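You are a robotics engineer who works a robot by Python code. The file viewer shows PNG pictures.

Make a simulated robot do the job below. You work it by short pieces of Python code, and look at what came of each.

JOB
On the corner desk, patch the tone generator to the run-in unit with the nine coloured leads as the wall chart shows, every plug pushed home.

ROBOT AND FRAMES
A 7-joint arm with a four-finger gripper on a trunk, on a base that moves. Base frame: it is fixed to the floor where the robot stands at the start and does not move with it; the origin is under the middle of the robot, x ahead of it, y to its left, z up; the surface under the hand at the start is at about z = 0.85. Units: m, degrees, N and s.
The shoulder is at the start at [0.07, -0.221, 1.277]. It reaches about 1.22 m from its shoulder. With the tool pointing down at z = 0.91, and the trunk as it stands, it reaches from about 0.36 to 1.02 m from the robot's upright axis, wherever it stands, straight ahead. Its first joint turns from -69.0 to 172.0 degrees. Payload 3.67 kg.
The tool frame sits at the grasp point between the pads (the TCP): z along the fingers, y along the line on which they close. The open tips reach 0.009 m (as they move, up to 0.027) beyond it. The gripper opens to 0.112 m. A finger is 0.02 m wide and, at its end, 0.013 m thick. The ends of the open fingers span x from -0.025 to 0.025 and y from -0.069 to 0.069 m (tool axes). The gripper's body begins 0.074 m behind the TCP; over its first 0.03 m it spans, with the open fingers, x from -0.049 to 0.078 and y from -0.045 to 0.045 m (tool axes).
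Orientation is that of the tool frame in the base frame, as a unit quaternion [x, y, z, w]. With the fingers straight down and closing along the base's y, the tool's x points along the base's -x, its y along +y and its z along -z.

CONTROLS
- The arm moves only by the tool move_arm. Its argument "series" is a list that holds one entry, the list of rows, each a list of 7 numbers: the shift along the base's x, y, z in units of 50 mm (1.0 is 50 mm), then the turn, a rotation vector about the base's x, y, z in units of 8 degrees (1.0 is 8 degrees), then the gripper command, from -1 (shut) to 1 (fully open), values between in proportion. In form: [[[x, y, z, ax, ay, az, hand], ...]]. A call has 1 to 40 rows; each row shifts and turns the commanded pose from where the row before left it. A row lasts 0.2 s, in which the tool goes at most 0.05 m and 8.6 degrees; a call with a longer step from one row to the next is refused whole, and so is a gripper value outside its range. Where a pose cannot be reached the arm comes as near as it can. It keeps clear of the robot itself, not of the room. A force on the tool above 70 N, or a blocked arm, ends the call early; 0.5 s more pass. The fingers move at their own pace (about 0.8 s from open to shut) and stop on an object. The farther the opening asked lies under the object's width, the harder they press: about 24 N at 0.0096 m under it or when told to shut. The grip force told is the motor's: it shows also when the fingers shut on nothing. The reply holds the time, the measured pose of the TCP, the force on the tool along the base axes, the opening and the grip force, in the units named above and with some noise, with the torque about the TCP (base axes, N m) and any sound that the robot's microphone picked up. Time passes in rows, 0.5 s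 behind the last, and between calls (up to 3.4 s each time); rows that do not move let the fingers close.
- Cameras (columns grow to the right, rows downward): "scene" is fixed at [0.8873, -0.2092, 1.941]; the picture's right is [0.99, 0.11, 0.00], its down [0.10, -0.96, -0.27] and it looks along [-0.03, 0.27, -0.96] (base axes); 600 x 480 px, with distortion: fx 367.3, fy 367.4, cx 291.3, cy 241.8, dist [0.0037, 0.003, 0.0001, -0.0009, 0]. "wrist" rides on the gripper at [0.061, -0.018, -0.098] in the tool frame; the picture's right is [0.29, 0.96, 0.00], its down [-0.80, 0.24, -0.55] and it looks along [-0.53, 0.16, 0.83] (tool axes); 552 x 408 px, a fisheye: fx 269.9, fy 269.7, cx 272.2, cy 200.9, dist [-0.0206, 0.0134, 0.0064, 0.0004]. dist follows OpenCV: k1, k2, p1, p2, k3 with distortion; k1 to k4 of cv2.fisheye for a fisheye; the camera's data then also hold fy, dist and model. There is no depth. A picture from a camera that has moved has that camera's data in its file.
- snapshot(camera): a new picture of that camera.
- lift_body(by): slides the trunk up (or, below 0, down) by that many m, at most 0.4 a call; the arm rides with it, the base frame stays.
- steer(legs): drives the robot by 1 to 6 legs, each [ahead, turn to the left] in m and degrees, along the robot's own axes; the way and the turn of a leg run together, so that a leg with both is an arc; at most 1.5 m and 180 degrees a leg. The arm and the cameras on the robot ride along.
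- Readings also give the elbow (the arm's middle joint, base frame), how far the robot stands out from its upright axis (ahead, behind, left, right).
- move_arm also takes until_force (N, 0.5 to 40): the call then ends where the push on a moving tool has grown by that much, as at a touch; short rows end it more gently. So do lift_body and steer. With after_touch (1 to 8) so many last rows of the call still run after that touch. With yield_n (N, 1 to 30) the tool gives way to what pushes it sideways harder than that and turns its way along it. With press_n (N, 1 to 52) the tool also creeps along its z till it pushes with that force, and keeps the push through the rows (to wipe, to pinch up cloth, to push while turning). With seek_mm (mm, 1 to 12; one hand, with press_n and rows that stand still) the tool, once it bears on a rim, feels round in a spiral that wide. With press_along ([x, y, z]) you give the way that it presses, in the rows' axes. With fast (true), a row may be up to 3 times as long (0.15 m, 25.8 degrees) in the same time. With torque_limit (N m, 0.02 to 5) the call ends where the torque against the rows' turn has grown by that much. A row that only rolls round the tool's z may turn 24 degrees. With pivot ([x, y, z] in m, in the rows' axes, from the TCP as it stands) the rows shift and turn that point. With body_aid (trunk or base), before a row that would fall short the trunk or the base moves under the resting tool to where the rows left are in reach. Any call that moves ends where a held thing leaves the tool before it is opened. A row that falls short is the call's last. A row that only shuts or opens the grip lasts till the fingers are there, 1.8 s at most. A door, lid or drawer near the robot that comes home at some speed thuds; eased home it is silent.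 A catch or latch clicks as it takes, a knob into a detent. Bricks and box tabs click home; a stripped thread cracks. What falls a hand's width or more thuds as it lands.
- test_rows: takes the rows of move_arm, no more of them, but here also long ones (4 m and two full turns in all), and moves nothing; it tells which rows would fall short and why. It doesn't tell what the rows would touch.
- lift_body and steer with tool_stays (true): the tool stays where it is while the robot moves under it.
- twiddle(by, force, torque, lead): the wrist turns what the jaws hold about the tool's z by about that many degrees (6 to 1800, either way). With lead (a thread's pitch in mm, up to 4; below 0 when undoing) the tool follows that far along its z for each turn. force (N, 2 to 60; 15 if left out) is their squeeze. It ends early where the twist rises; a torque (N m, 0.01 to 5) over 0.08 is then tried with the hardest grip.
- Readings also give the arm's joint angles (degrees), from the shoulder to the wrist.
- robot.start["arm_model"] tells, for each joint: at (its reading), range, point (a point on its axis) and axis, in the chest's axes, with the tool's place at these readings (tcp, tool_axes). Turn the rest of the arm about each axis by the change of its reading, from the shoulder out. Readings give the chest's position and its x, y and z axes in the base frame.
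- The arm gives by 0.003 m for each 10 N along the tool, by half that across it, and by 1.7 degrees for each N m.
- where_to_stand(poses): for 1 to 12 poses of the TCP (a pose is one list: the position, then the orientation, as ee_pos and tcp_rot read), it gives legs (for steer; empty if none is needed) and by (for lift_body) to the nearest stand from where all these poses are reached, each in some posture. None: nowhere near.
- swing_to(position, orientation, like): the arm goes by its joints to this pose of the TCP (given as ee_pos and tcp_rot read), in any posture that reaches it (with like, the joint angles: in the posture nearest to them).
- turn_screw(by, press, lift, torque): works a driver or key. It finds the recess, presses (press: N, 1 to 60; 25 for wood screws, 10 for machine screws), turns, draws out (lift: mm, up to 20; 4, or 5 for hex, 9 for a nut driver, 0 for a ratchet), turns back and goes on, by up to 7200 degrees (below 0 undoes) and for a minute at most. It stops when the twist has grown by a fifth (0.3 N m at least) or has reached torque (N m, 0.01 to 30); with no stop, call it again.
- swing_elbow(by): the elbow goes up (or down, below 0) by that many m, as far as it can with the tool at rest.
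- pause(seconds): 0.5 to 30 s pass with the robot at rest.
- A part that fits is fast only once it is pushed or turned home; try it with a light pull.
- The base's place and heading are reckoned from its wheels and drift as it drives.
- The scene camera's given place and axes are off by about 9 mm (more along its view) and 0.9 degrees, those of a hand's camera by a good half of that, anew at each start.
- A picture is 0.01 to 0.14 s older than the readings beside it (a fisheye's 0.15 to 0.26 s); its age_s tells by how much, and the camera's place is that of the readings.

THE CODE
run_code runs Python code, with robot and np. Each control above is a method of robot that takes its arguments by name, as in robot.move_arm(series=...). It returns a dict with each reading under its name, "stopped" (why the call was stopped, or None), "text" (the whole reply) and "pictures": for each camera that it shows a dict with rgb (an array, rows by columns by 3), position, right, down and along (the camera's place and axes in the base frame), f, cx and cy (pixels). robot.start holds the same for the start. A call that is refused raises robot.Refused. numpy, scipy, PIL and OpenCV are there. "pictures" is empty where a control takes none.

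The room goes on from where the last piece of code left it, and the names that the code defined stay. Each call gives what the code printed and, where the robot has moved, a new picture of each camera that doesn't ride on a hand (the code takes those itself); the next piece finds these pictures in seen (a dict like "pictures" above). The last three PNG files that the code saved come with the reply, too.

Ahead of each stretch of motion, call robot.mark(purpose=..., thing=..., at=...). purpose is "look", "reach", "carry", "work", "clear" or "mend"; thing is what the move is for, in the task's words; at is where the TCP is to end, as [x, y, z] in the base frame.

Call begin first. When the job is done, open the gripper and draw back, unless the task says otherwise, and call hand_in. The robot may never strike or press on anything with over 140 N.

Request:
begin()

```text
The code runs in /workdir/runs/start0.
t: 0.0
ee_pos: [0.6165, 0.1585, 1.1639]
tcp_rot: [0.0, 1.0, 0.0, 0.0]
force: [0.4, 0.5, 0.1]
ft_torque: [0.01, -0.04, 0.03]
finger_gap: 0.112
grip_force: 0.0
joint angles: [129.9, 6.9, 58.5, 104.0, 127.7, 61.4, -104.3]
elbow: [0.4793, -0.2534, 1.5986]
trunk travel left (down, up): [-0.725, 0.115]
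robot x, y, heading: [0.0021, 0.0025, 0.2]
stands out: [0.671, 0.28, 0.3, 0.337]
chest position: [-0.0002, 0.0001, 1.277]
chest axes: [[1.0, 0.0, -0.0002], [0.0, 1.0, 0.0002], [0.0002, -0.0002, 1.0]]
at 0 s; pictures: scene
```

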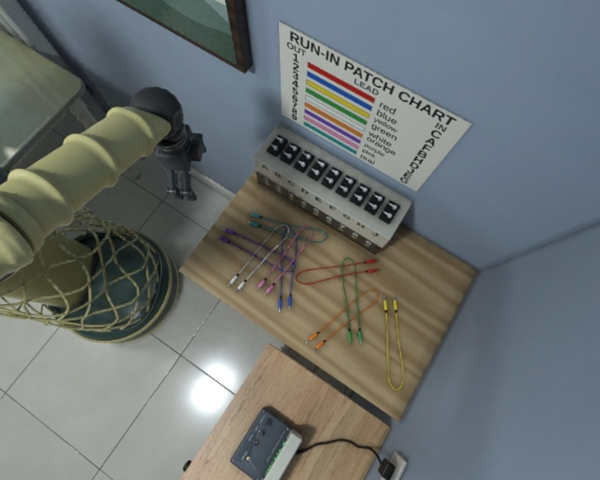

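```python
import numpy as np, cv2, json
from PIL import Image
print(robot.start.keys())
for k,v in robot.start.items():
    if k not in('pictures','text'): print(k,v)
p=robot.start['pictures']
for c in p:
    print(c,{k:v for k,v in p[c].items() if k!='rgb'})
s=robot.snapshot(camera='scene'); w=robot.snapshot(camera='wrist')
print(w['text'])
print({k:v for k,v in w['pictures']['wrist'].items() if k!='rgb'})
im=s['pictures']['scene']['rgb']
Image.fromarray(im[0:260,230:490]).resize((1300,1300),Image.LANCZOS).save('a.png')
Image.fromarray(im[180:420,170:490]).resize((1280,960),Image.LANCZOS).save('b.png')
Image.fromarray(w['pictures']['wrist']['rgb']).resize((1104,816),Image.LANCZOS).save('c.png')
```

```text
dict_keys(['stopped', 'text', 't', 'ee_pos', 'tcp_rot', 'force', 'ft_torque', 'finger_gap', 'grip_force', 'joint angles', 'elbow', 'trunk travel left (down, up)', 'robot x, y, heading', 'stands out', 'chest position', 'chest axes', 'pictures', 'arm_model'])
stopped None
t 0.0
ee_pos [0.6165, 0.1585, 1.1639]
tcp_rot [0.0, 1.0, 0.0, 0.0]
force [0.4, 0.5, 0.1]
ft_torque [0.01, -0.04, 0.03]
finger_gap 0.112
grip_force 0.0
joint angles [129.9, 6.9, 58.5, 104.0, 127.7, 61.4, -104.3]
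elbow [0.4793, -0.2534, 1.5986]
trunk travel left (down, up) [-0.725, 0.115]
robot x, y, heading [0.0021, 0.0025, 0.2]
stands out [0.671, 0.28, 0.3, 0.337]
chest position [-0.0002, 0.0001, 1.277]
chest axes [[1.0, 0.0, -0.0002], [0.0, 1.0, 0.0002], [0.0002, -0.0002, 1.0]]
arm_model {'at': [129.9, 6.92, 58.54, 104.02, 127.68, 61.4, -104.28], 'range': [[-66.0, 170.0], [-23.0, 147.0], [-147.0, 147.0], [2.0, 144.0], [-164.0, 164.0], [-115.0, 115.0], [-172.0, 172.0]], 'point': [[0.0698, -0.136, 0.0001], [0.0698, -0.2213, 0.0001], [0.1886, -0.2401, 0.0995], [0.4809, -0.2529, 0.3191], [0.5449, -0.1191, 0.2652], [0.6157, 0.1586, 0.1089], [0.6157, 0.1586, 0.0539]], 'axis': [[0.0, -1.0, 0.0002], [0.6416, -0.0001, -0.7671], [0.7615, -0.1204, 0.6369], [-0.499, 0.5182, 0.6946], [0.217, 0.8507, -0.4788], [-0.969, 0.2469, -0.0004], [0.0004, -0.0002, -1.0]], 'slides': [False, False, False, False, False, False, False], 'tcp': [0.6157, 0.1586, -0.1126], 'tool_axes': [[-1.0, 0.0002, -0.0004], [0.0002, 1.0, -0.0002], [0.0004, -0.0002, -1.0]]}
scene {'position': array([ 0.8873, -0.2092,  1.941 ]), 'right': array([0.9941, 0.1084, 0.    ]), 'down': array([ 0.1043, -0.9568, -0.2715]), 'along': array([-0.0294,  0.2699, -0.9624]), 'f': 367.3, 'cx': 291.3, 'cy': 241.8, 'fy': 367.4, 'dist': array([ 0.0037,  0.003 ,  0.0001, -0.0009,  0.    ]), 'model': 'radial', 'age_s': 0.075}
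wrist {'position': array([0.5561, 0.1411, 1.2616]), 'right': array([-2.893e-01,  9.573e-01,  8.000e-04]), 'down': array([0.7965, 0.2404, 0.5547]), 'along': array([ 0.5308,  0.1612, -0.8321]), 'f': 269.9, 'cx': 272.2, 'cy': 200.9, 'fy': 269.7, 'dist': array([-0.0206,  0.0134,  0.0064,  0.0004]), 'model': 'fisheye', 'age_s': 0.202}
taken
{'position': array([0.5561, 0.1411, 1.2616]), 'right': array([-2.893e-01,  9.573e-01,  8.000e-04]), 'down': array([0.7965, 0.2404, 0.5547]), 'along': array([ 0.5308,  0.1612, -0.8321]), 'f': 269.9, 'cx': 272.2, 'cy': 200.9, 'fy': 269.7, 'dist': array([-0.0206,  0.0134,  0.0064,  0.0004]), 'model': 'fisheye', 'age_s': 0.202}
at 0 s; pictures: a.png, b.png, c.png
```

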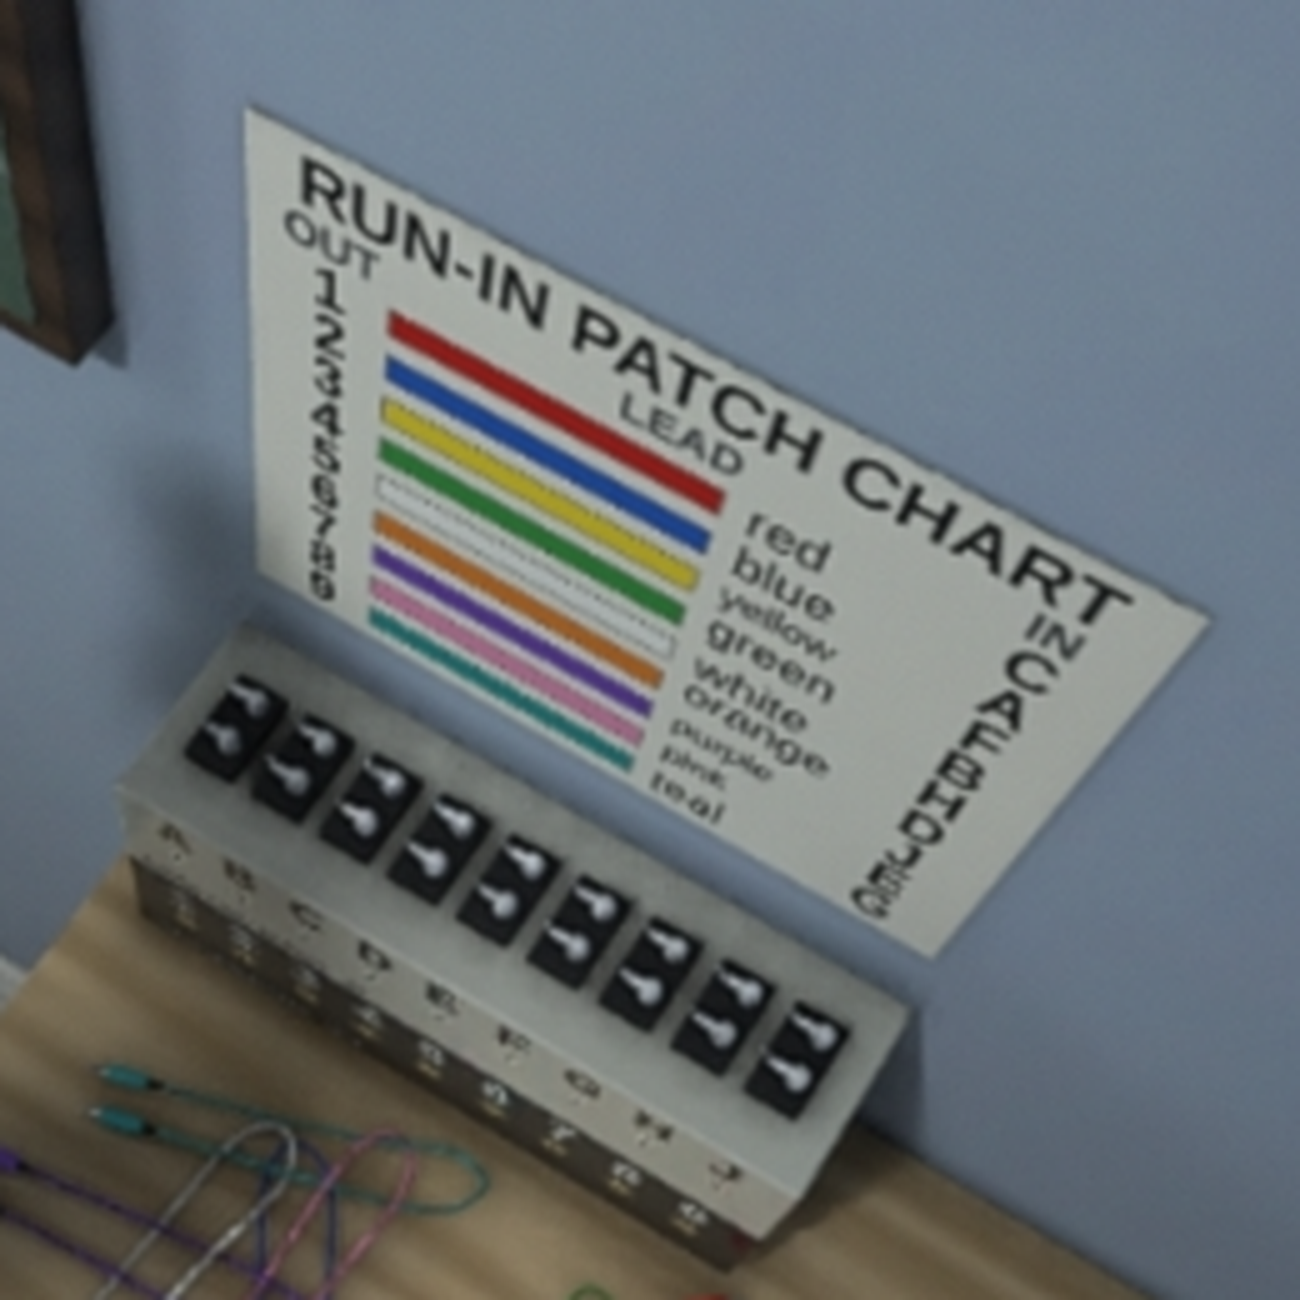

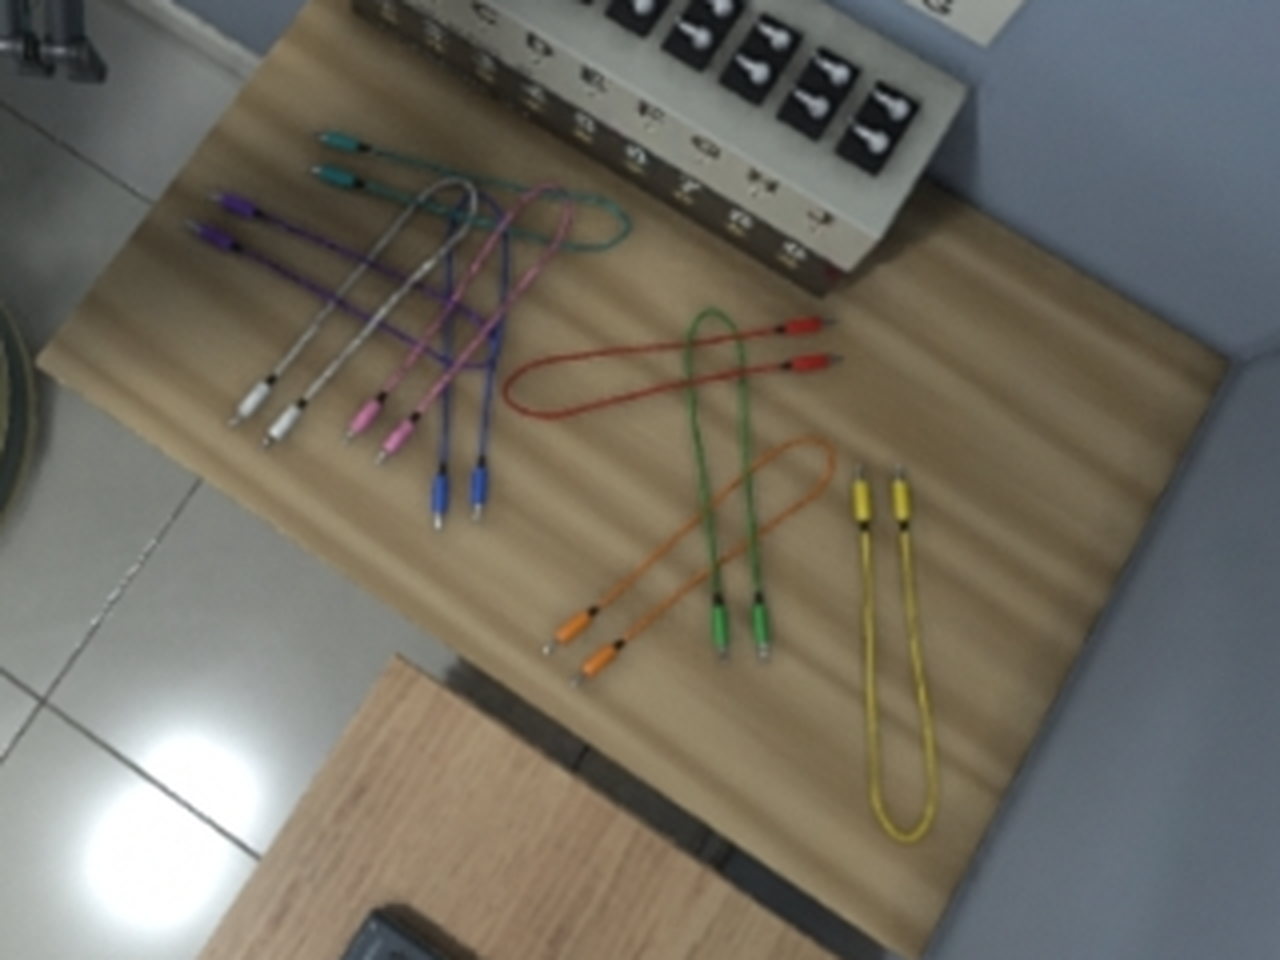

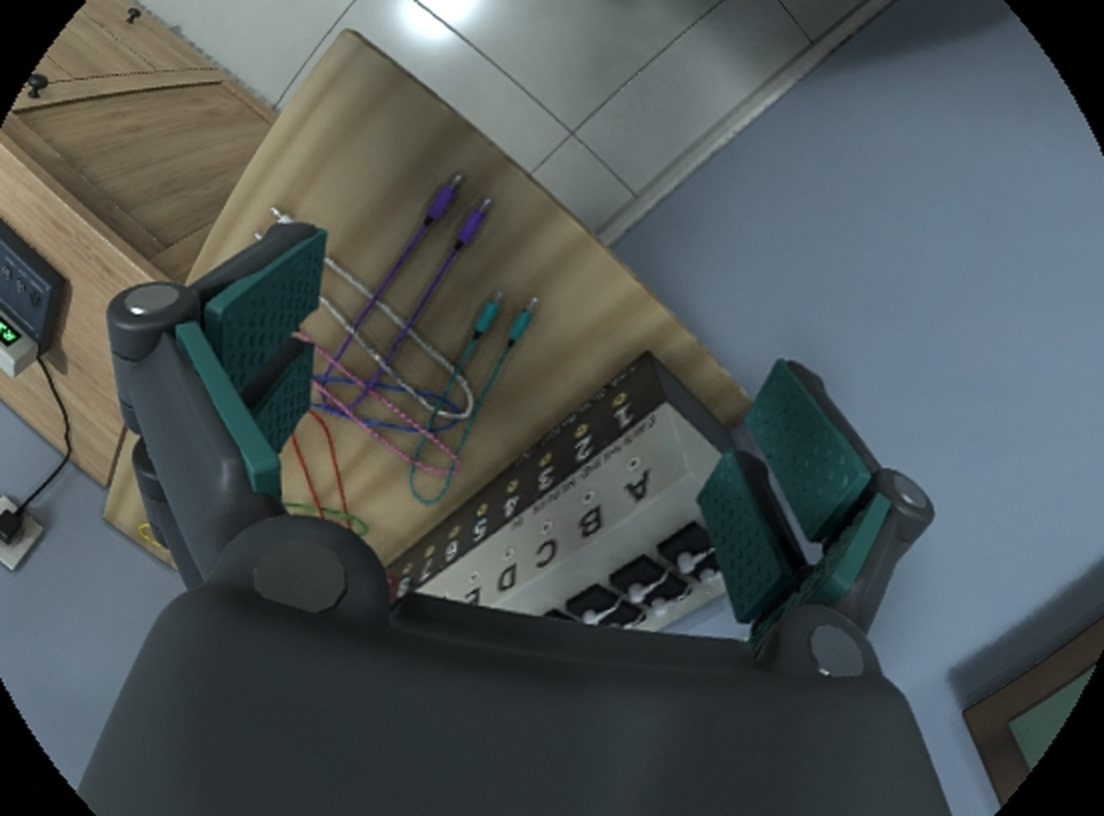

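```python
from scipy.spatial.transform import Rotation as Rot
np.set_printoptions(precision=4,suppress=True,linewidth=160)
def Kof(c): return np.array([[c['f'],0,c['cx']],[0,c['fy'],c['cy']],[0,0,1.]])
def Rc(c): return np.stack([c['right'],c['down'],c['along']],1)
def und(c,uv):
    uv=np.asarray(uv,float).reshape(-1,1,2)
    if c['model']=='fisheye': n=cv2.fisheye.undistortPoints(uv,Kof(c),np.array(c['dist'],float))
    else: n=cv2.undistortPoints(uv,Kof(c),np.array(c['dist'],float))
    n=n.reshape(-1,2); d=np.c_[n,np.ones(len(n))]
    return d/np.linalg.norm(d,axis=1,keepdims=True)
def rays(c,uv): return und(c,uv)@Rc(c).T
def onz(c,uv,z):
    d=rays(c,uv); t=(z-c['position'][2])/d[:,2]; return c['position']+d*t[:,None]
def projc(c,q):
    q=np.asarray(q,float).reshape(-1,3)
    if c['model']=='fisheye':
        r=np.hypot(q[:,0],q[:,1])+1e-12; th=np.arctan2(r,q[:,2]); k=c['dist']
        td=th*(1+k[0]*th**2+k[1]*th**4+k[2]*th**6+k[3]*th**8)
        return np.c_[c['f']*td*q[:,0]/r+c['cx'],c['fy']*td*q[:,1]/r+c['cy']]
    return cv2.projectPoints(q,np.zeros(3),np.zeros(3),Kof(c),np.array(c['dist'],float))[0].reshape(-1,2)
def proj(c,P):
    P=np.asarray(P,float).reshape(-1,3); return projc(c,(P-c['position'])@Rc(c))
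def tri(obs):
    A=np.zeros((3,3));b=np.zeros(3);L=[]
    for c,uv in obs:
        d=rays(c,uv)[0];M=np.eye(3)-np.outer(d,d);A+=M;b+=M@c['position'];L.append((M,c['position']))
    X=np.linalg.solve(A,b);return X,[float(np.linalg.norm(M@(X-p))) for M,p in L]
def avg(cam,n=6):
    L=[robot.snapshot(camera=cam)['pictures'][cam] for i in range(n)]
    c=dict(L[-1]); c['rgb']=np.mean([l['rgb'] for l in L],0).round().astype(np.uint8)
    for k in('position','right','down','along'): c[k]=np.mean([l[k] for l in L],0)
    return c
S0=avg('scene',10);W0=avg('wrist',10)
def sb(x,y): return (170+(x+.5)/4-.5,180+(y+.5)/4-.5)
def wc(x,y): return ((x+.5)/2-.5,(y+.5)/2-.5)
for n,a,b in [('desk corner',sb(40,358),wc(347,29)),('purple1',sb(216,238),wc(441,203)),('purple2',sb(238,206),wc(472,226)),('teal1',sb(340,178),wc(487,317)),('teal2',sb(342,141),wc(521,325)),('unitcorner',sb(355,22),wc(650,351))]:
    print(n,*tri([(S0,a),(W0,b)]))
print(onz(S0,[sb(40,358),sb(915,958),sb(1230,360),sb(355,22),sb(822,296)],0.85))
Image.fromarray(S0['rgb'][125:260,245:420]).resize((1400,1080),Image.BICUBIC).save('a.png')
Image.fromarray(W0['rgb'][160:330,180:400]).resize((1320,1020),Image.BICUBIC).save('b.png')
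Image.fromarray(S0['rgb'][195:325,205:345]).resize((1260,1170),Image.BICUBIC).save('c.png')
```

```text
desk corner [ 0.5358 -0.0207  0.8482] [0.008970483525705432, 0.008970483525705503]
purple1 [0.6543 0.0853 0.8668] [0.008983535176238941, 0.008983535176238934]
purple2 [0.6663 0.1123 0.8677] [0.008649197424975944, 0.008649197424976026]
teal1 [0.7388 0.1428 0.8665] [0.007079918351845226, 0.007079918351845282]
teal2 [0.7363 0.171  0.8713] [0.006497005029269913, 0.006497005029269927]
unitcorner [0.7307 0.2774 0.8657] [0.009508559121177965, 0.009508559121178164]
[[ 0.5281 -0.025   0.85  ]
 [ 1.1973 -0.3687  0.85  ]
 [ 1.4218  0.0709  0.85  ]
 [ 0.7278  0.2741  0.85  ]
 [ 1.113   0.0872  0.85  ]]
at 0 s; pictures: a.png, b.png, c.png
```

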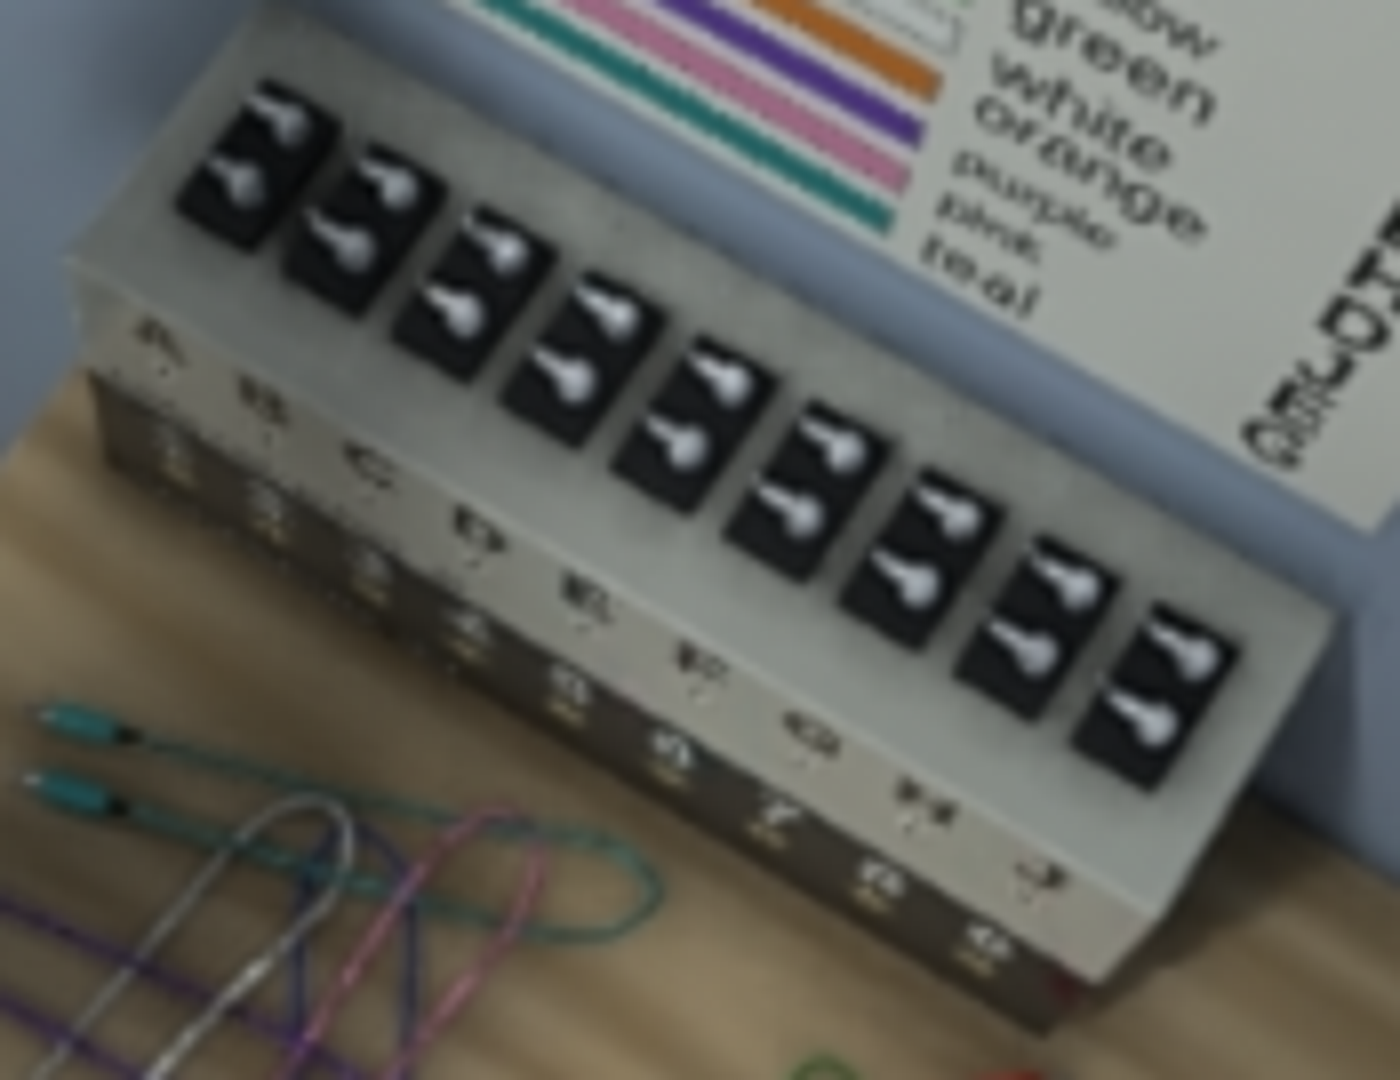

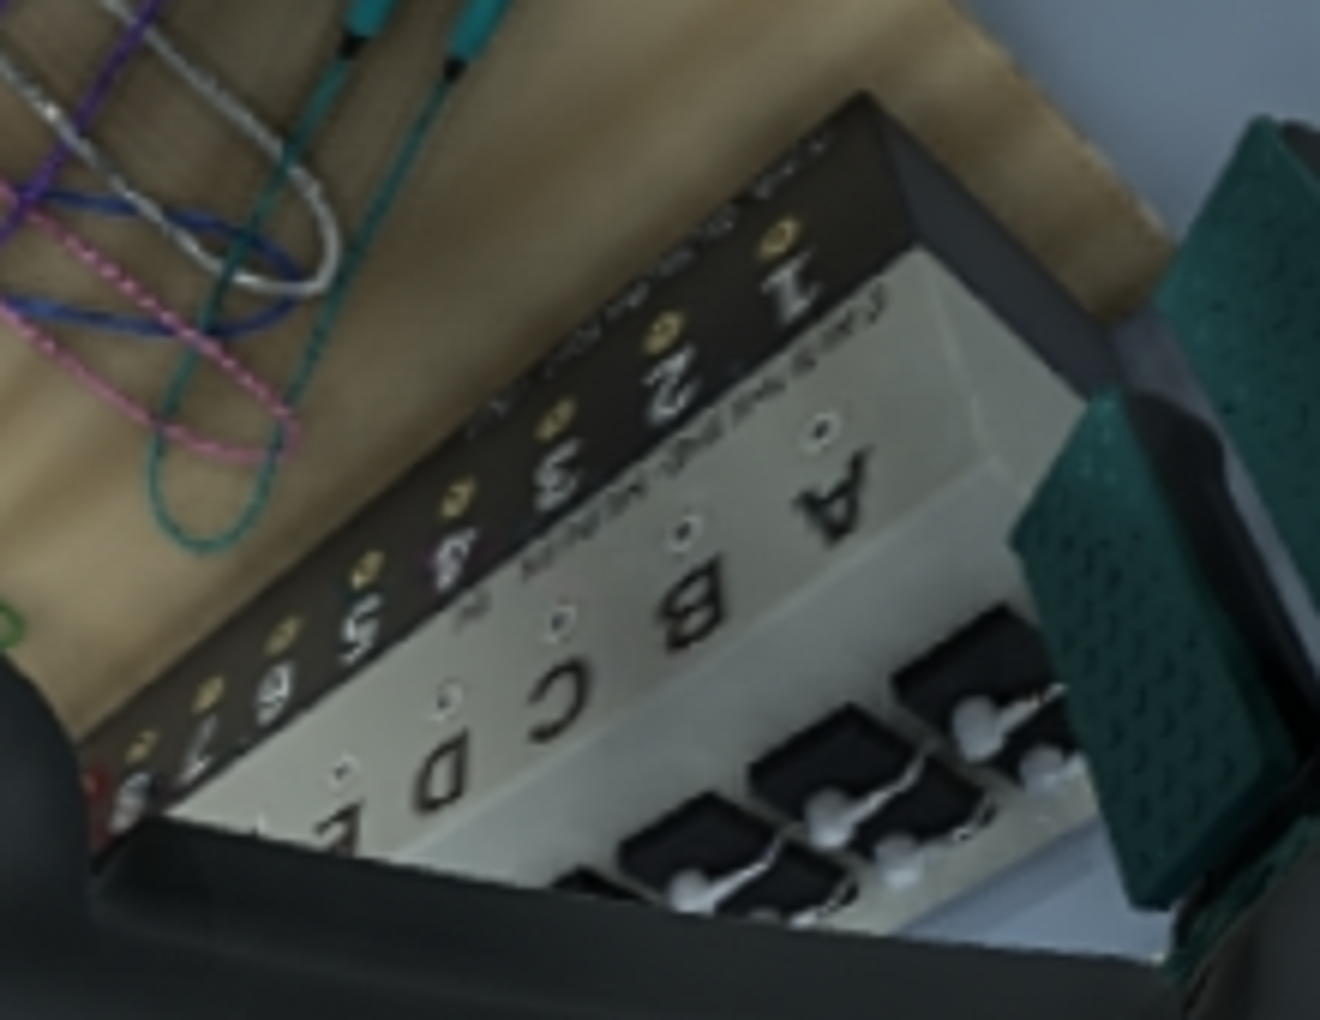

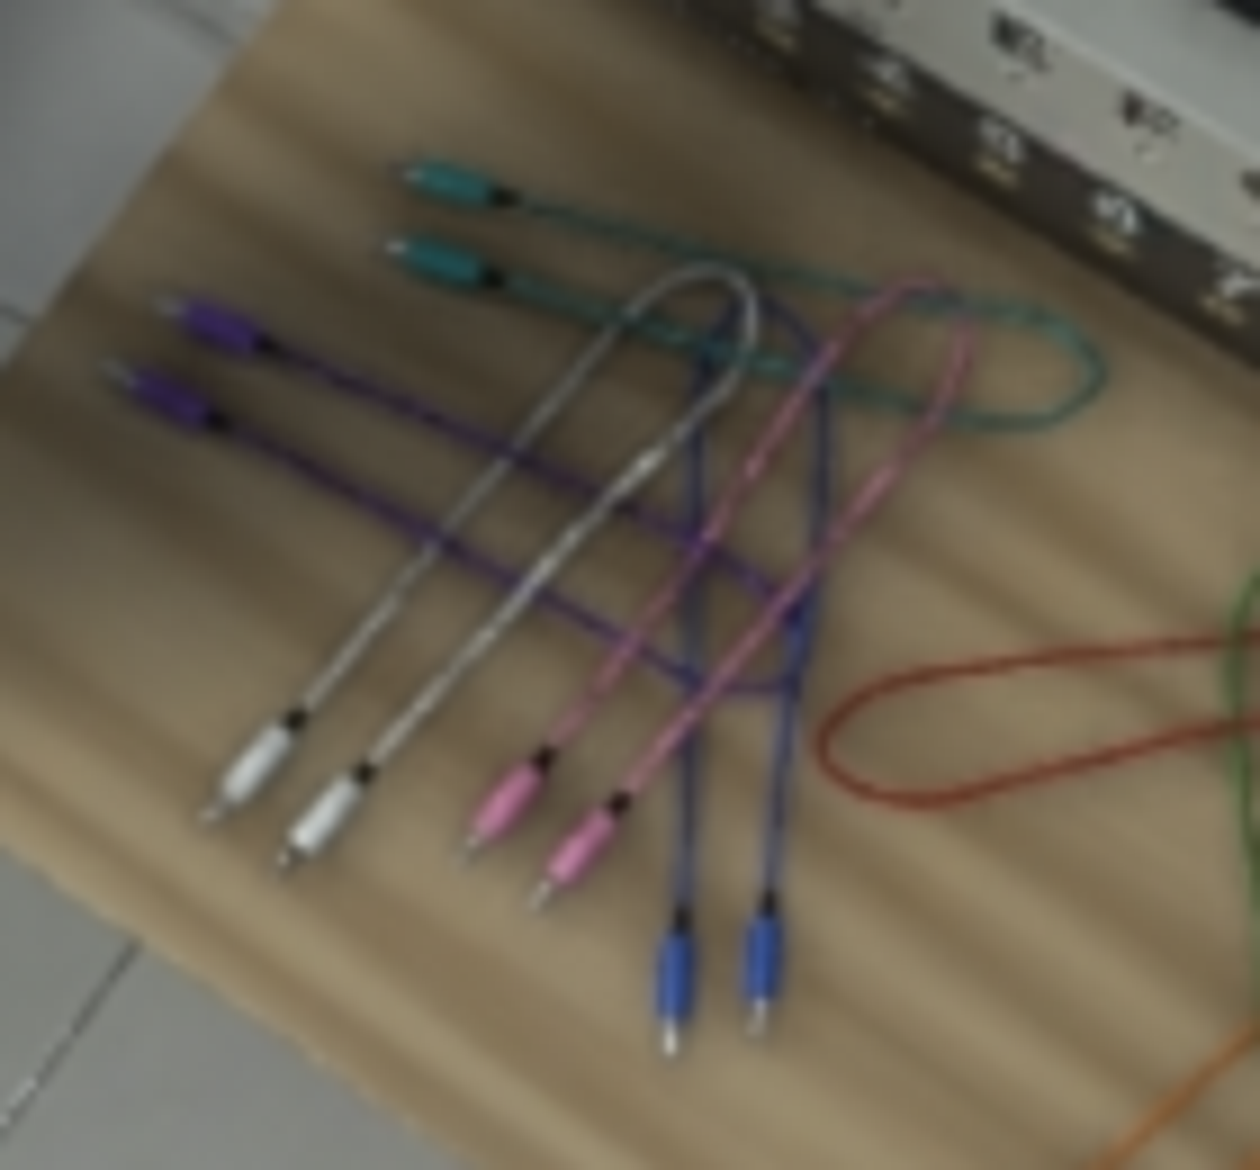

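```python
def w6(x,y): return (180+(x+.5)/6-.5,160+(y+.5)/6-.5)
E=onz(W0,[w6(862,92),w6(80,738)],0.85);print(E,np.degrees(np.arctan2(*(E[1]-E[0])[1::-1])))
def onplane(c,uv,p0,n):
    d=rays(c,uv);t=((p0-c['position'])@n)/(d@n);return c['position']+d*t[:,None]
U=(E[1]-E[0]);U/=np.linalg.norm(U);V=np.cross([0,0,1],U)
lo=[(778,236),(662,332),(553,418),(456,497),(367,569),(283,635),(208,695),(142,745)]
up=[(820,430),(682,532),(560,622),(446,701),(343,768)]
ot=[(920,245),(990,462),(420,850)]
for L in(lo,up,ot):
    P=onplane(W0,[w6(*a) for a in L],E[0],V);print(np.c_[(P-E[0])@U,P[:,2]])
# plugs
for n,L in dict(p1=[(458,174),(452,186),(431,219),(427,225)],t2=[(535,297),(529,309),(514,340),(510,347)]).items():
    P=onz(W0,[wc(*a) for a in L],0.856);print(n,P,np.linalg.norm(np.diff(P,axis=0),axis=1))
print('desk wrist',onz(W0,[wc(347,29),wc(606,246),wc(188,280),wc(104,518)],0.85))
print('wall foot',onz(W0,[wc(606,240),wc(870,5)],0.0))
print('base rim',onz(S0,[(180,283),(160,325),(110,343),(165,245)],0.1))
for z in(0.7,0.8,0.9):print('cabinet',z,onz(S0,[(269,344),(180,478),(389,426)],z))
print(tri([(S0,(269,344)),(W0,wc(10,135))]))
Image.fromarray(S0['rgb'][60:360,0:300]).resize((1200,1200),Image.BICUBIC).save('a.png')
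Image.fromarray(W0['rgb'][70:270,130:300]).resize((1190,1400),Image.BICUBIC).save('b.png')
```

```text
[[0.7406 0.2905 0.85  ]
 [1.1103 0.1024 0.85  ]] -26.960901617602627
[[0.0388 0.8839]
 [0.0844 0.8846]
 [0.1302 0.8838]
 [0.1745 0.8846]
 [0.2187 0.8854]
 [0.2648 0.8855]
 [0.3101 0.8865]
 [0.3547 0.886 ]]
[[0.0381 0.969 ]
 [0.0836 0.9692]
 [0.1275 0.9702]
 [0.1729 0.9701]
 [0.219  0.9689]]
[[-0.0017  0.9325]
 [-0.0017  1.0144]
 [ 0.1799  1.0177]]
p1 [[0.6373 0.0982 0.856 ]
 [0.6476 0.096  0.856 ]
 [0.6773 0.0862 0.856 ]
 [0.6829 0.0842 0.856 ]] [0.0105 0.0313 0.0059]
t2 [[0.7191 0.1824 0.856 ]
 [0.7308 0.1807 0.856 ]
 [0.7619 0.1765 0.856 ]
 [0.7693 0.1749 0.856 ]] [0.0118 0.0314 0.0076]
desk wrist [[ 0.5435 -0.015   0.85  ]
 [ 0.6624  0.2241  0.85  ]
 [ 0.7832 -0.1399  0.85  ]
 [ 1.2158 -0.3613  0.85  ]]
wall foot [[0.8673 0.3903 0.    ]
 [0.0321 0.8024 0.    ]]
base rim [[ 0.2966  0.0317  0.1   ]
 [ 0.239  -0.1824  0.1   ]
 [ 0.0175 -0.2915  0.1   ]
 [ 0.1815  0.2189  0.1   ]]
cabinet 0.7 [[ 0.8148 -0.2124  0.7   ]
 [ 0.6008 -0.6197  0.7   ]
 [ 1.2119 -0.413   0.7   ]]
cabinet 0.8 [[ 0.8206 -0.2122  0.8   ]
 [ 0.6239 -0.5866  0.8   ]
 [ 1.1857 -0.3966  0.8   ]]
cabinet 0.9 [[ 0.8265 -0.2119  0.9   ]
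 [ 0.6469 -0.5535  0.9   ]
 [ 1.1595 -0.3802  0.9   ]]
(array([ 0.7317, -0.2352,  0.9512]), [0.10036401670953934, 0.1003640167095392])
at 0 s; pictures: a.png, b.png
```

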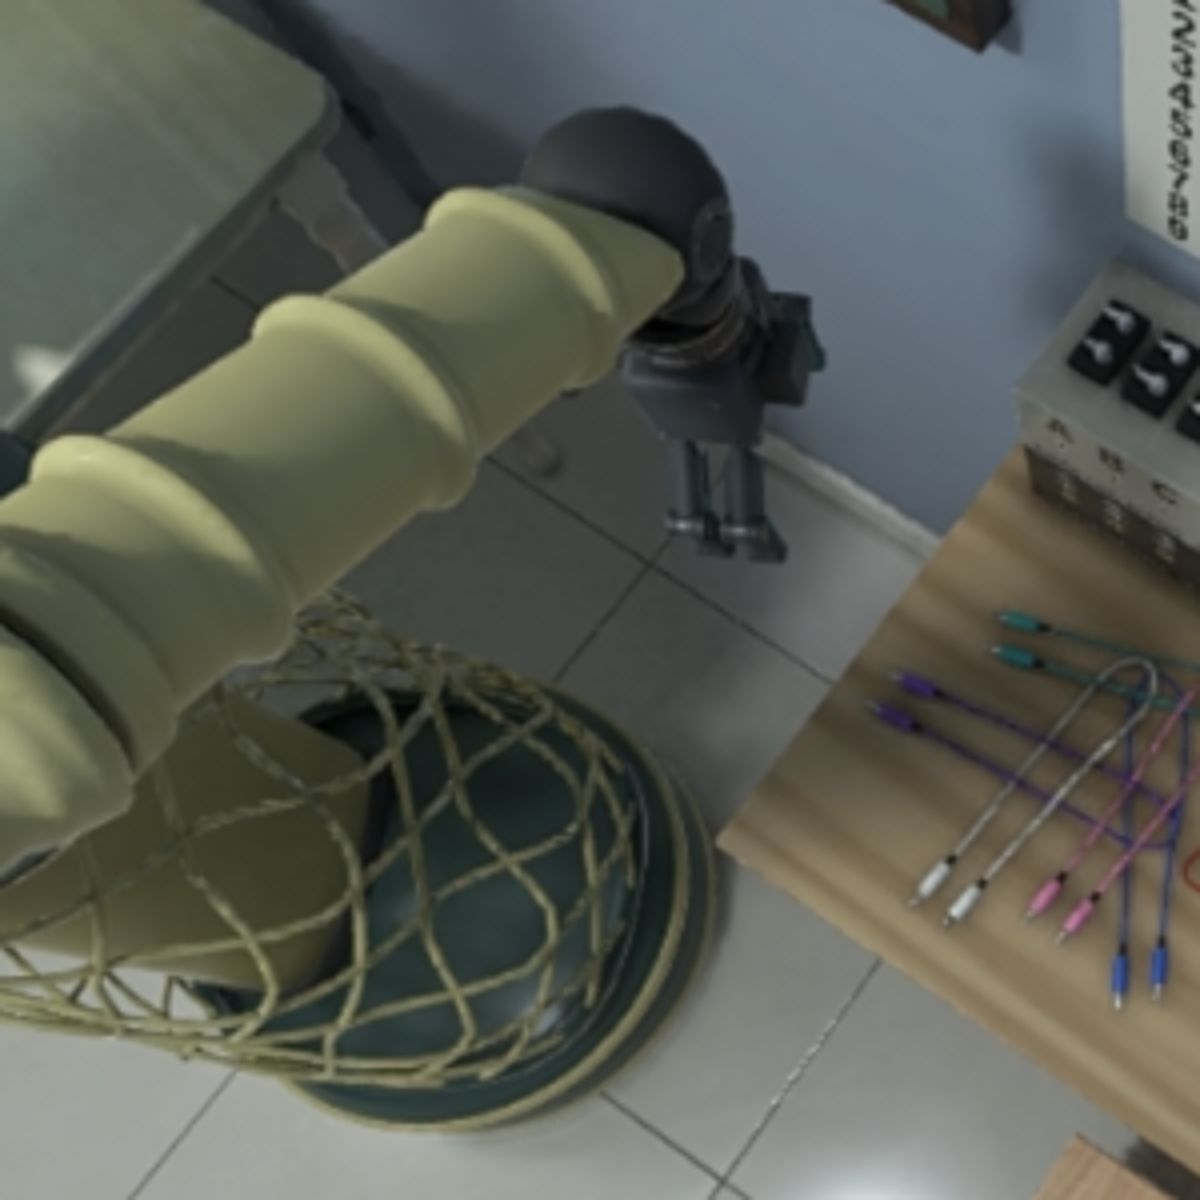

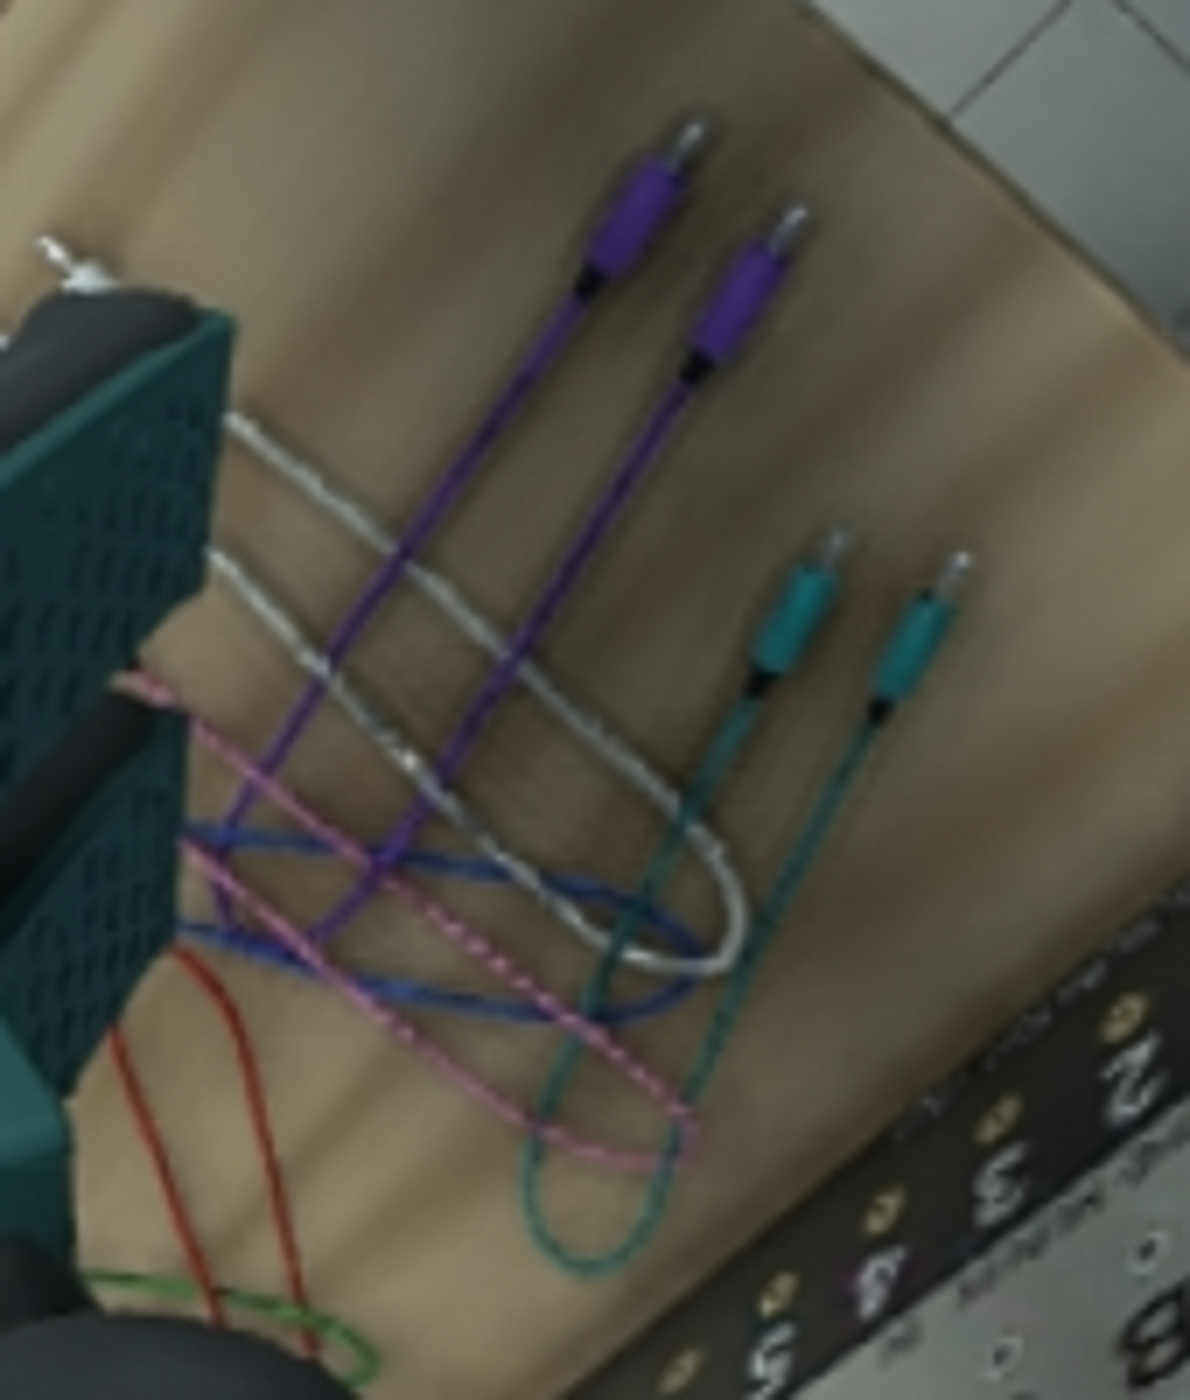

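```python
import matplotlib
```

```text
Traceback (most recent call last):
  File "code4", line 2, in <module>
    import matplotlib
ModuleNotFoundError: No module named 'matplotlib'
at 0 s; pictures: none, as the robot has not moved
```

```python
from scipy.optimize import least_squares
def crop(c,x0,y0,x1,y1,k,name=None,pts=None,lines=None,gain=1.0,gam=1.0):
    im=c['rgb'][y0:y1,x0:x1].astype(np.float32)
    im=cv2.resize(im,None,fx=k,fy=k,interpolation=cv2.INTER_CUBIC)
    im=(255*np.clip(im*gain/255,0,1)**gam).astype(np.uint8).copy()
    f=lambda p:(int(round((p[0]-x0+.5)*k-.5)),int(round((p[1]-y0+.5)*k-.5)))
    for p in (pts if pts is not None else []): cv2.drawMarker(im,f(p),(255,0,0),cv2.MARKER_CROSS,9,1)
    for L in (lines or []):
        for a,b in zip(L[:-1],L[1:]): cv2.line(im,f(a),f(b),(255,255,0),1,cv2.LINE_AA)
    if name: Image.fromarray(im).save(name)
    return im
def s8(x,y): return (245+(x+.5)/8-.5,125+(y+.5)/8-.5)
def s9(x,y): return (205+(x+.5)/9-.5,195+(y+.5)/9-.5)
def w7(x,y): return (130+(x+.5)/7-.5,70+(y+.5)/7-.5)
P=[];uv=[]
for a,b in [((215,420),(588,283)),((268,347),(694,371)),((490,278),(759,683)),((503,197),(878,712))]:
    P.append(onz(W0,w7(*b),0.856)[0]);uv.append(s9(*a))
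P.append(onz(W0,w7(45,245),0.856)[0]);uv.append(s9(208,820))
P.append(onz(W0,wc(347,29),0.85)[0]);uv.append((179.5,269))
P.append(onz(W0,wc(104,518),0.85)[0]);uv.append(sb(915,958))
for i,a in enumerate([(178,476),(272,533),(372,590),(470,650),(570,712),(670,773),(770,836),(873,898),(976,962)]):
    P.append(E[0]+U*(0.0388+0.0452*i)+[0,0,0.035]);uv.append(s8(*a))
P.append(E[0]+U*-0.001+[0,0,0.166]);uv.append(s8(70,262))
P.append(E[0]+U*0.440+[0,0,0.166]);uv.append(s8(1160,915))
P=np.array(P);uv=np.array(uv)
def adj(c,x):
    d=dict(c);d['position']=c['position']+x[:3];R=Rot.from_rotvec(x[3:6]).as_matrix()
    for k in('right','down','along'):d[k]=R@c[k]
    return d
r=least_squares(lambda x:np.r_[(proj(adj(S0,x),P)-uv).ravel(),x[:3]/0.007,x[3:]/0.012],np.zeros(6));SX=r.x;print(SX,r.fun[:-6].round(1))
Sa=adj(S0,SX)
Rt=Rot.from_quat(robot.start['tcp_rot']).as_matrix();pt=np.array(robot.start['ee_pos'])
T=lambda L:proj(Sa,pt+np.array(L)@Rt.T)
ln=[T([[-.049,-.045,-.074],[.078,-.045,-.074],[.078,.045,-.074],[-.049,.045,-.074],[-.049,-.045,-.074]]),T([[-.049,-.045,-.104],[.078,-.045,-.104],[.078,.045,-.104],[-.049,.045,-.104],[-.049,-.045,-.104]]),T([[-.025,-.069,.009],[.025,-.069,.009]]),T([[0,0,0],[0,0,-.2215]])]
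a=crop(Sa,140,95,225,210,8,gain=2.0,gam=0.8);b=crop(Sa,140,95,225,210,8,lines=ln,pts=T([[.061,-.018,-.098],[-.07,0,-.13],[-.07,0,-.15]]),gain=2.0,gam=0.8)
Image.fromarray(np.hstack([a,b])).save('a.png')
```

```text
[ 0.0049  0.0009  0.0009  0.0055 -0.0102 -0.0031] [ 0.  -0.1  0.1 -0.2  0.2 -0.1 -0.2 -0.   0.1 -1.1 -0.3 -0.7  0.8 -0.7 -0.2  0.   0.1  0.2 -0.2  0.5 -0.1  0.5 -0.2  0.3 -0.1  0.3  0.1  0.2  0.1  0.3  0.3
  0.2 -0.9 -0.3  0.6  0.7]
at 0 s; pictures: a.png
```

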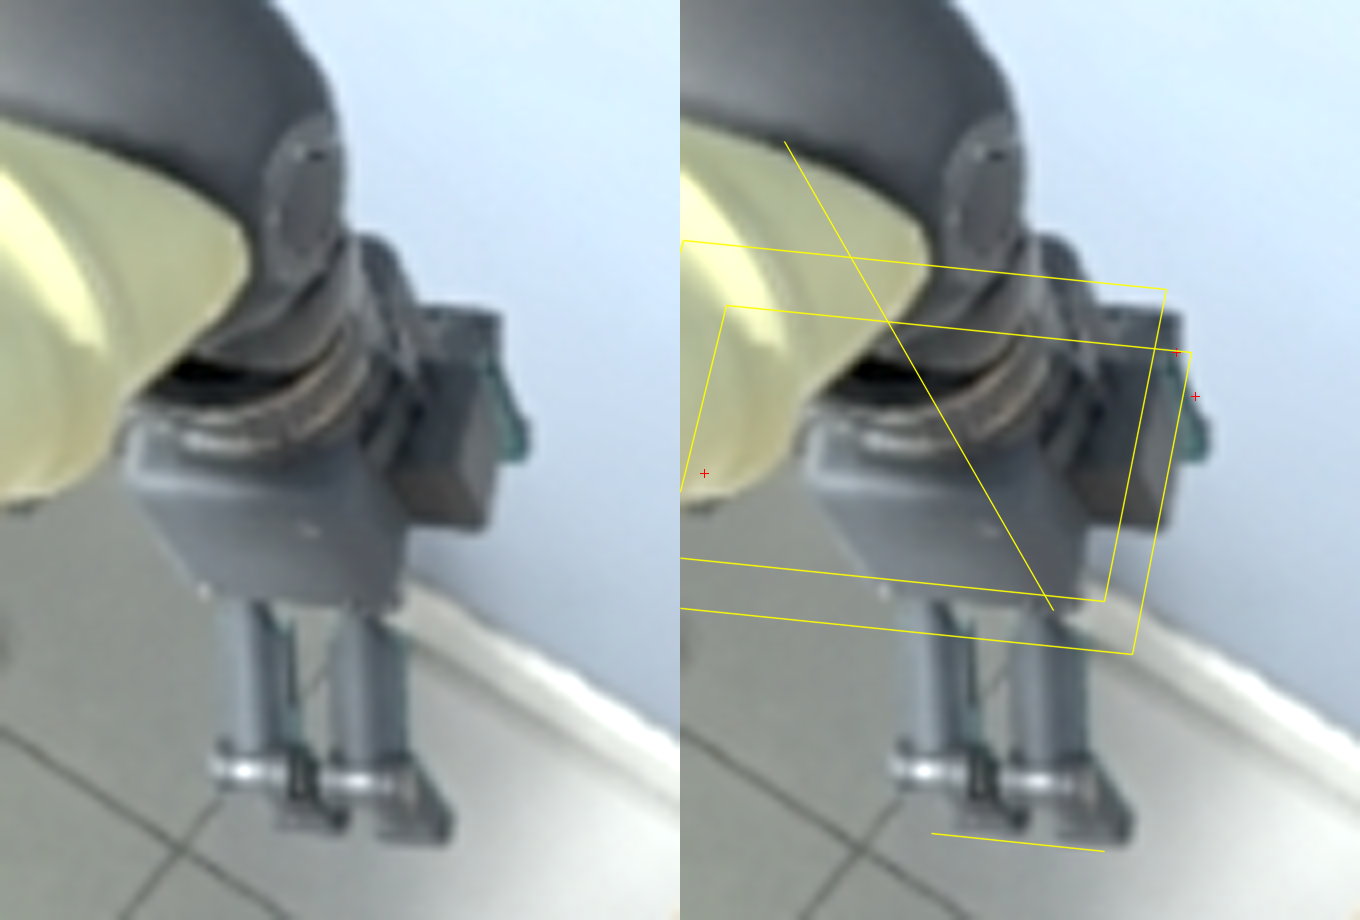

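```python
O=E[0].copy();Z=np.array([0,0,1.])
def D2B(u,v,h=0): return O+U*u+V*v+Z*h
def B2D(P): P=np.asarray(P)-O;return np.stack([P@U,P@V,P@Z],-1)
def top(c,name=None,u0=-0.1,u1=0.7,v0=-0.4,v1=0.06,k=1800,h=0.005,grid=0.05,gain=1.3):
    us=np.arange(u0,u1,1/k);vs=np.arange(v1,v0,-1/k);uu,vv=np.meshgrid(us,vs)
    P=O+uu[...,None]*U+vv[...,None]*V+Z*h
    q=((P-c['position'])@Rc(c)).reshape(-1,3)
    if c['model']=='fisheye': m=projc(c,q)
    else:
        x=q[:,0]/q[:,2];y=q[:,1]/q[:,2];r2=x*x+y*y;d=c['dist'];g=1+d[0]*r2+d[1]*r2*r2
        m=np.c_[c['f']*(x*g+2*d[2]*x*y+d[3]*(r2+2*x*x))+c['cx'],c['fy']*(y*g+d[2]*(r2+2*y*y)+2*d[3]*x*y)+c['cy']]
    m=m.reshape(*uu.shape,2).astype(np.float32)
    im=cv2.remap(c['rgb'],m[...,0],m[...,1],cv2.INTER_CUBIC)
    im=np.clip(im*gain,0,255).astype(np.uint8)
    if grid:
        for u in np.arange(np.ceil(u0/grid)*grid,u1,grid):
            for v in np.arange(np.ceil(v0/grid)*grid,v1,grid): cv2.drawMarker(im,(int(round((u-u0)*k)),int(round((v1-v)*k))),(255,255,255),cv2.MARKER_CROSS,5,1)
            cv2.putText(im,'%.2f'%u,(int((u-u0)*k)-15,12),0,0.4,(255,255,0),1)
        for v in np.arange(np.ceil(v0/grid)*grid,v1,grid): cv2.putText(im,'%.2f'%v,(0,int((v1-v)*k)+4),0,0.4,(255,255,0),1)
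    if name: Image.fromarray(im).save(name)
    return im
top(Sa,'a.png')
for z in (0.7,0.9): print(onz(Sa,[(85,88),(0,168)],z))
# arm model
AM=robot.start['arm_model']
def FK(q,chest=None,all_=False):
    R=np.eye(3);t=np.zeros(3);pts=[]
    for i in range(7):
        a=np.array(AM['axis'][i]);a/=np.linalg.norm(a);p=np.array(AM['point'][i])
        pts.append(R@p+t)
        Ri=Rot.from_rotvec(a*np.radians(q[i]-AM['at'][i])).as_matrix()
        t=t+R@(p-Ri@p);R=R@Ri
    P=R@np.array(AM['tcp'])+t;Rt=R@np.array(AM['tool_axes']).T
    ch=np.array([0,0,1.277]) if chest is None else np.array(chest)
    return (P+ch,Rt,np.array(pts)+ch) if all_ else (P+ch,Rt)
print(FK(robot.start['joint angles'],all_=True))
crop(S0,395,105,475,200,12,'b.png')
```

```text
[[-0.0089  0.6881  0.7   ]
 [-0.2261  0.3122  0.7   ]]
[[ 0.1362  0.5437  0.9   ]
 [-0.046   0.2284  0.9   ]]
(array([0.6159, 0.1585, 1.1642]), array([[-1.    ,  0.0004,  0.0002],
       [ 0.0004,  1.    , -0.0007],
       [-0.0002, -0.0007, -1.    ]]), array([[ 0.0698, -0.136 ,  1.2771],
       [ 0.0698, -0.2213,  1.2771],
       [ 0.1886, -0.24  ,  1.3765],
       [ 0.4809, -0.2527,  1.5961],
       [ 0.545 , -0.119 ,  1.5421],
       [ 0.6159,  0.1586,  1.3857],
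       [ 0.6159,  0.1586,  1.3307]]))
at 0 s; pictures: a.png, b.png
```

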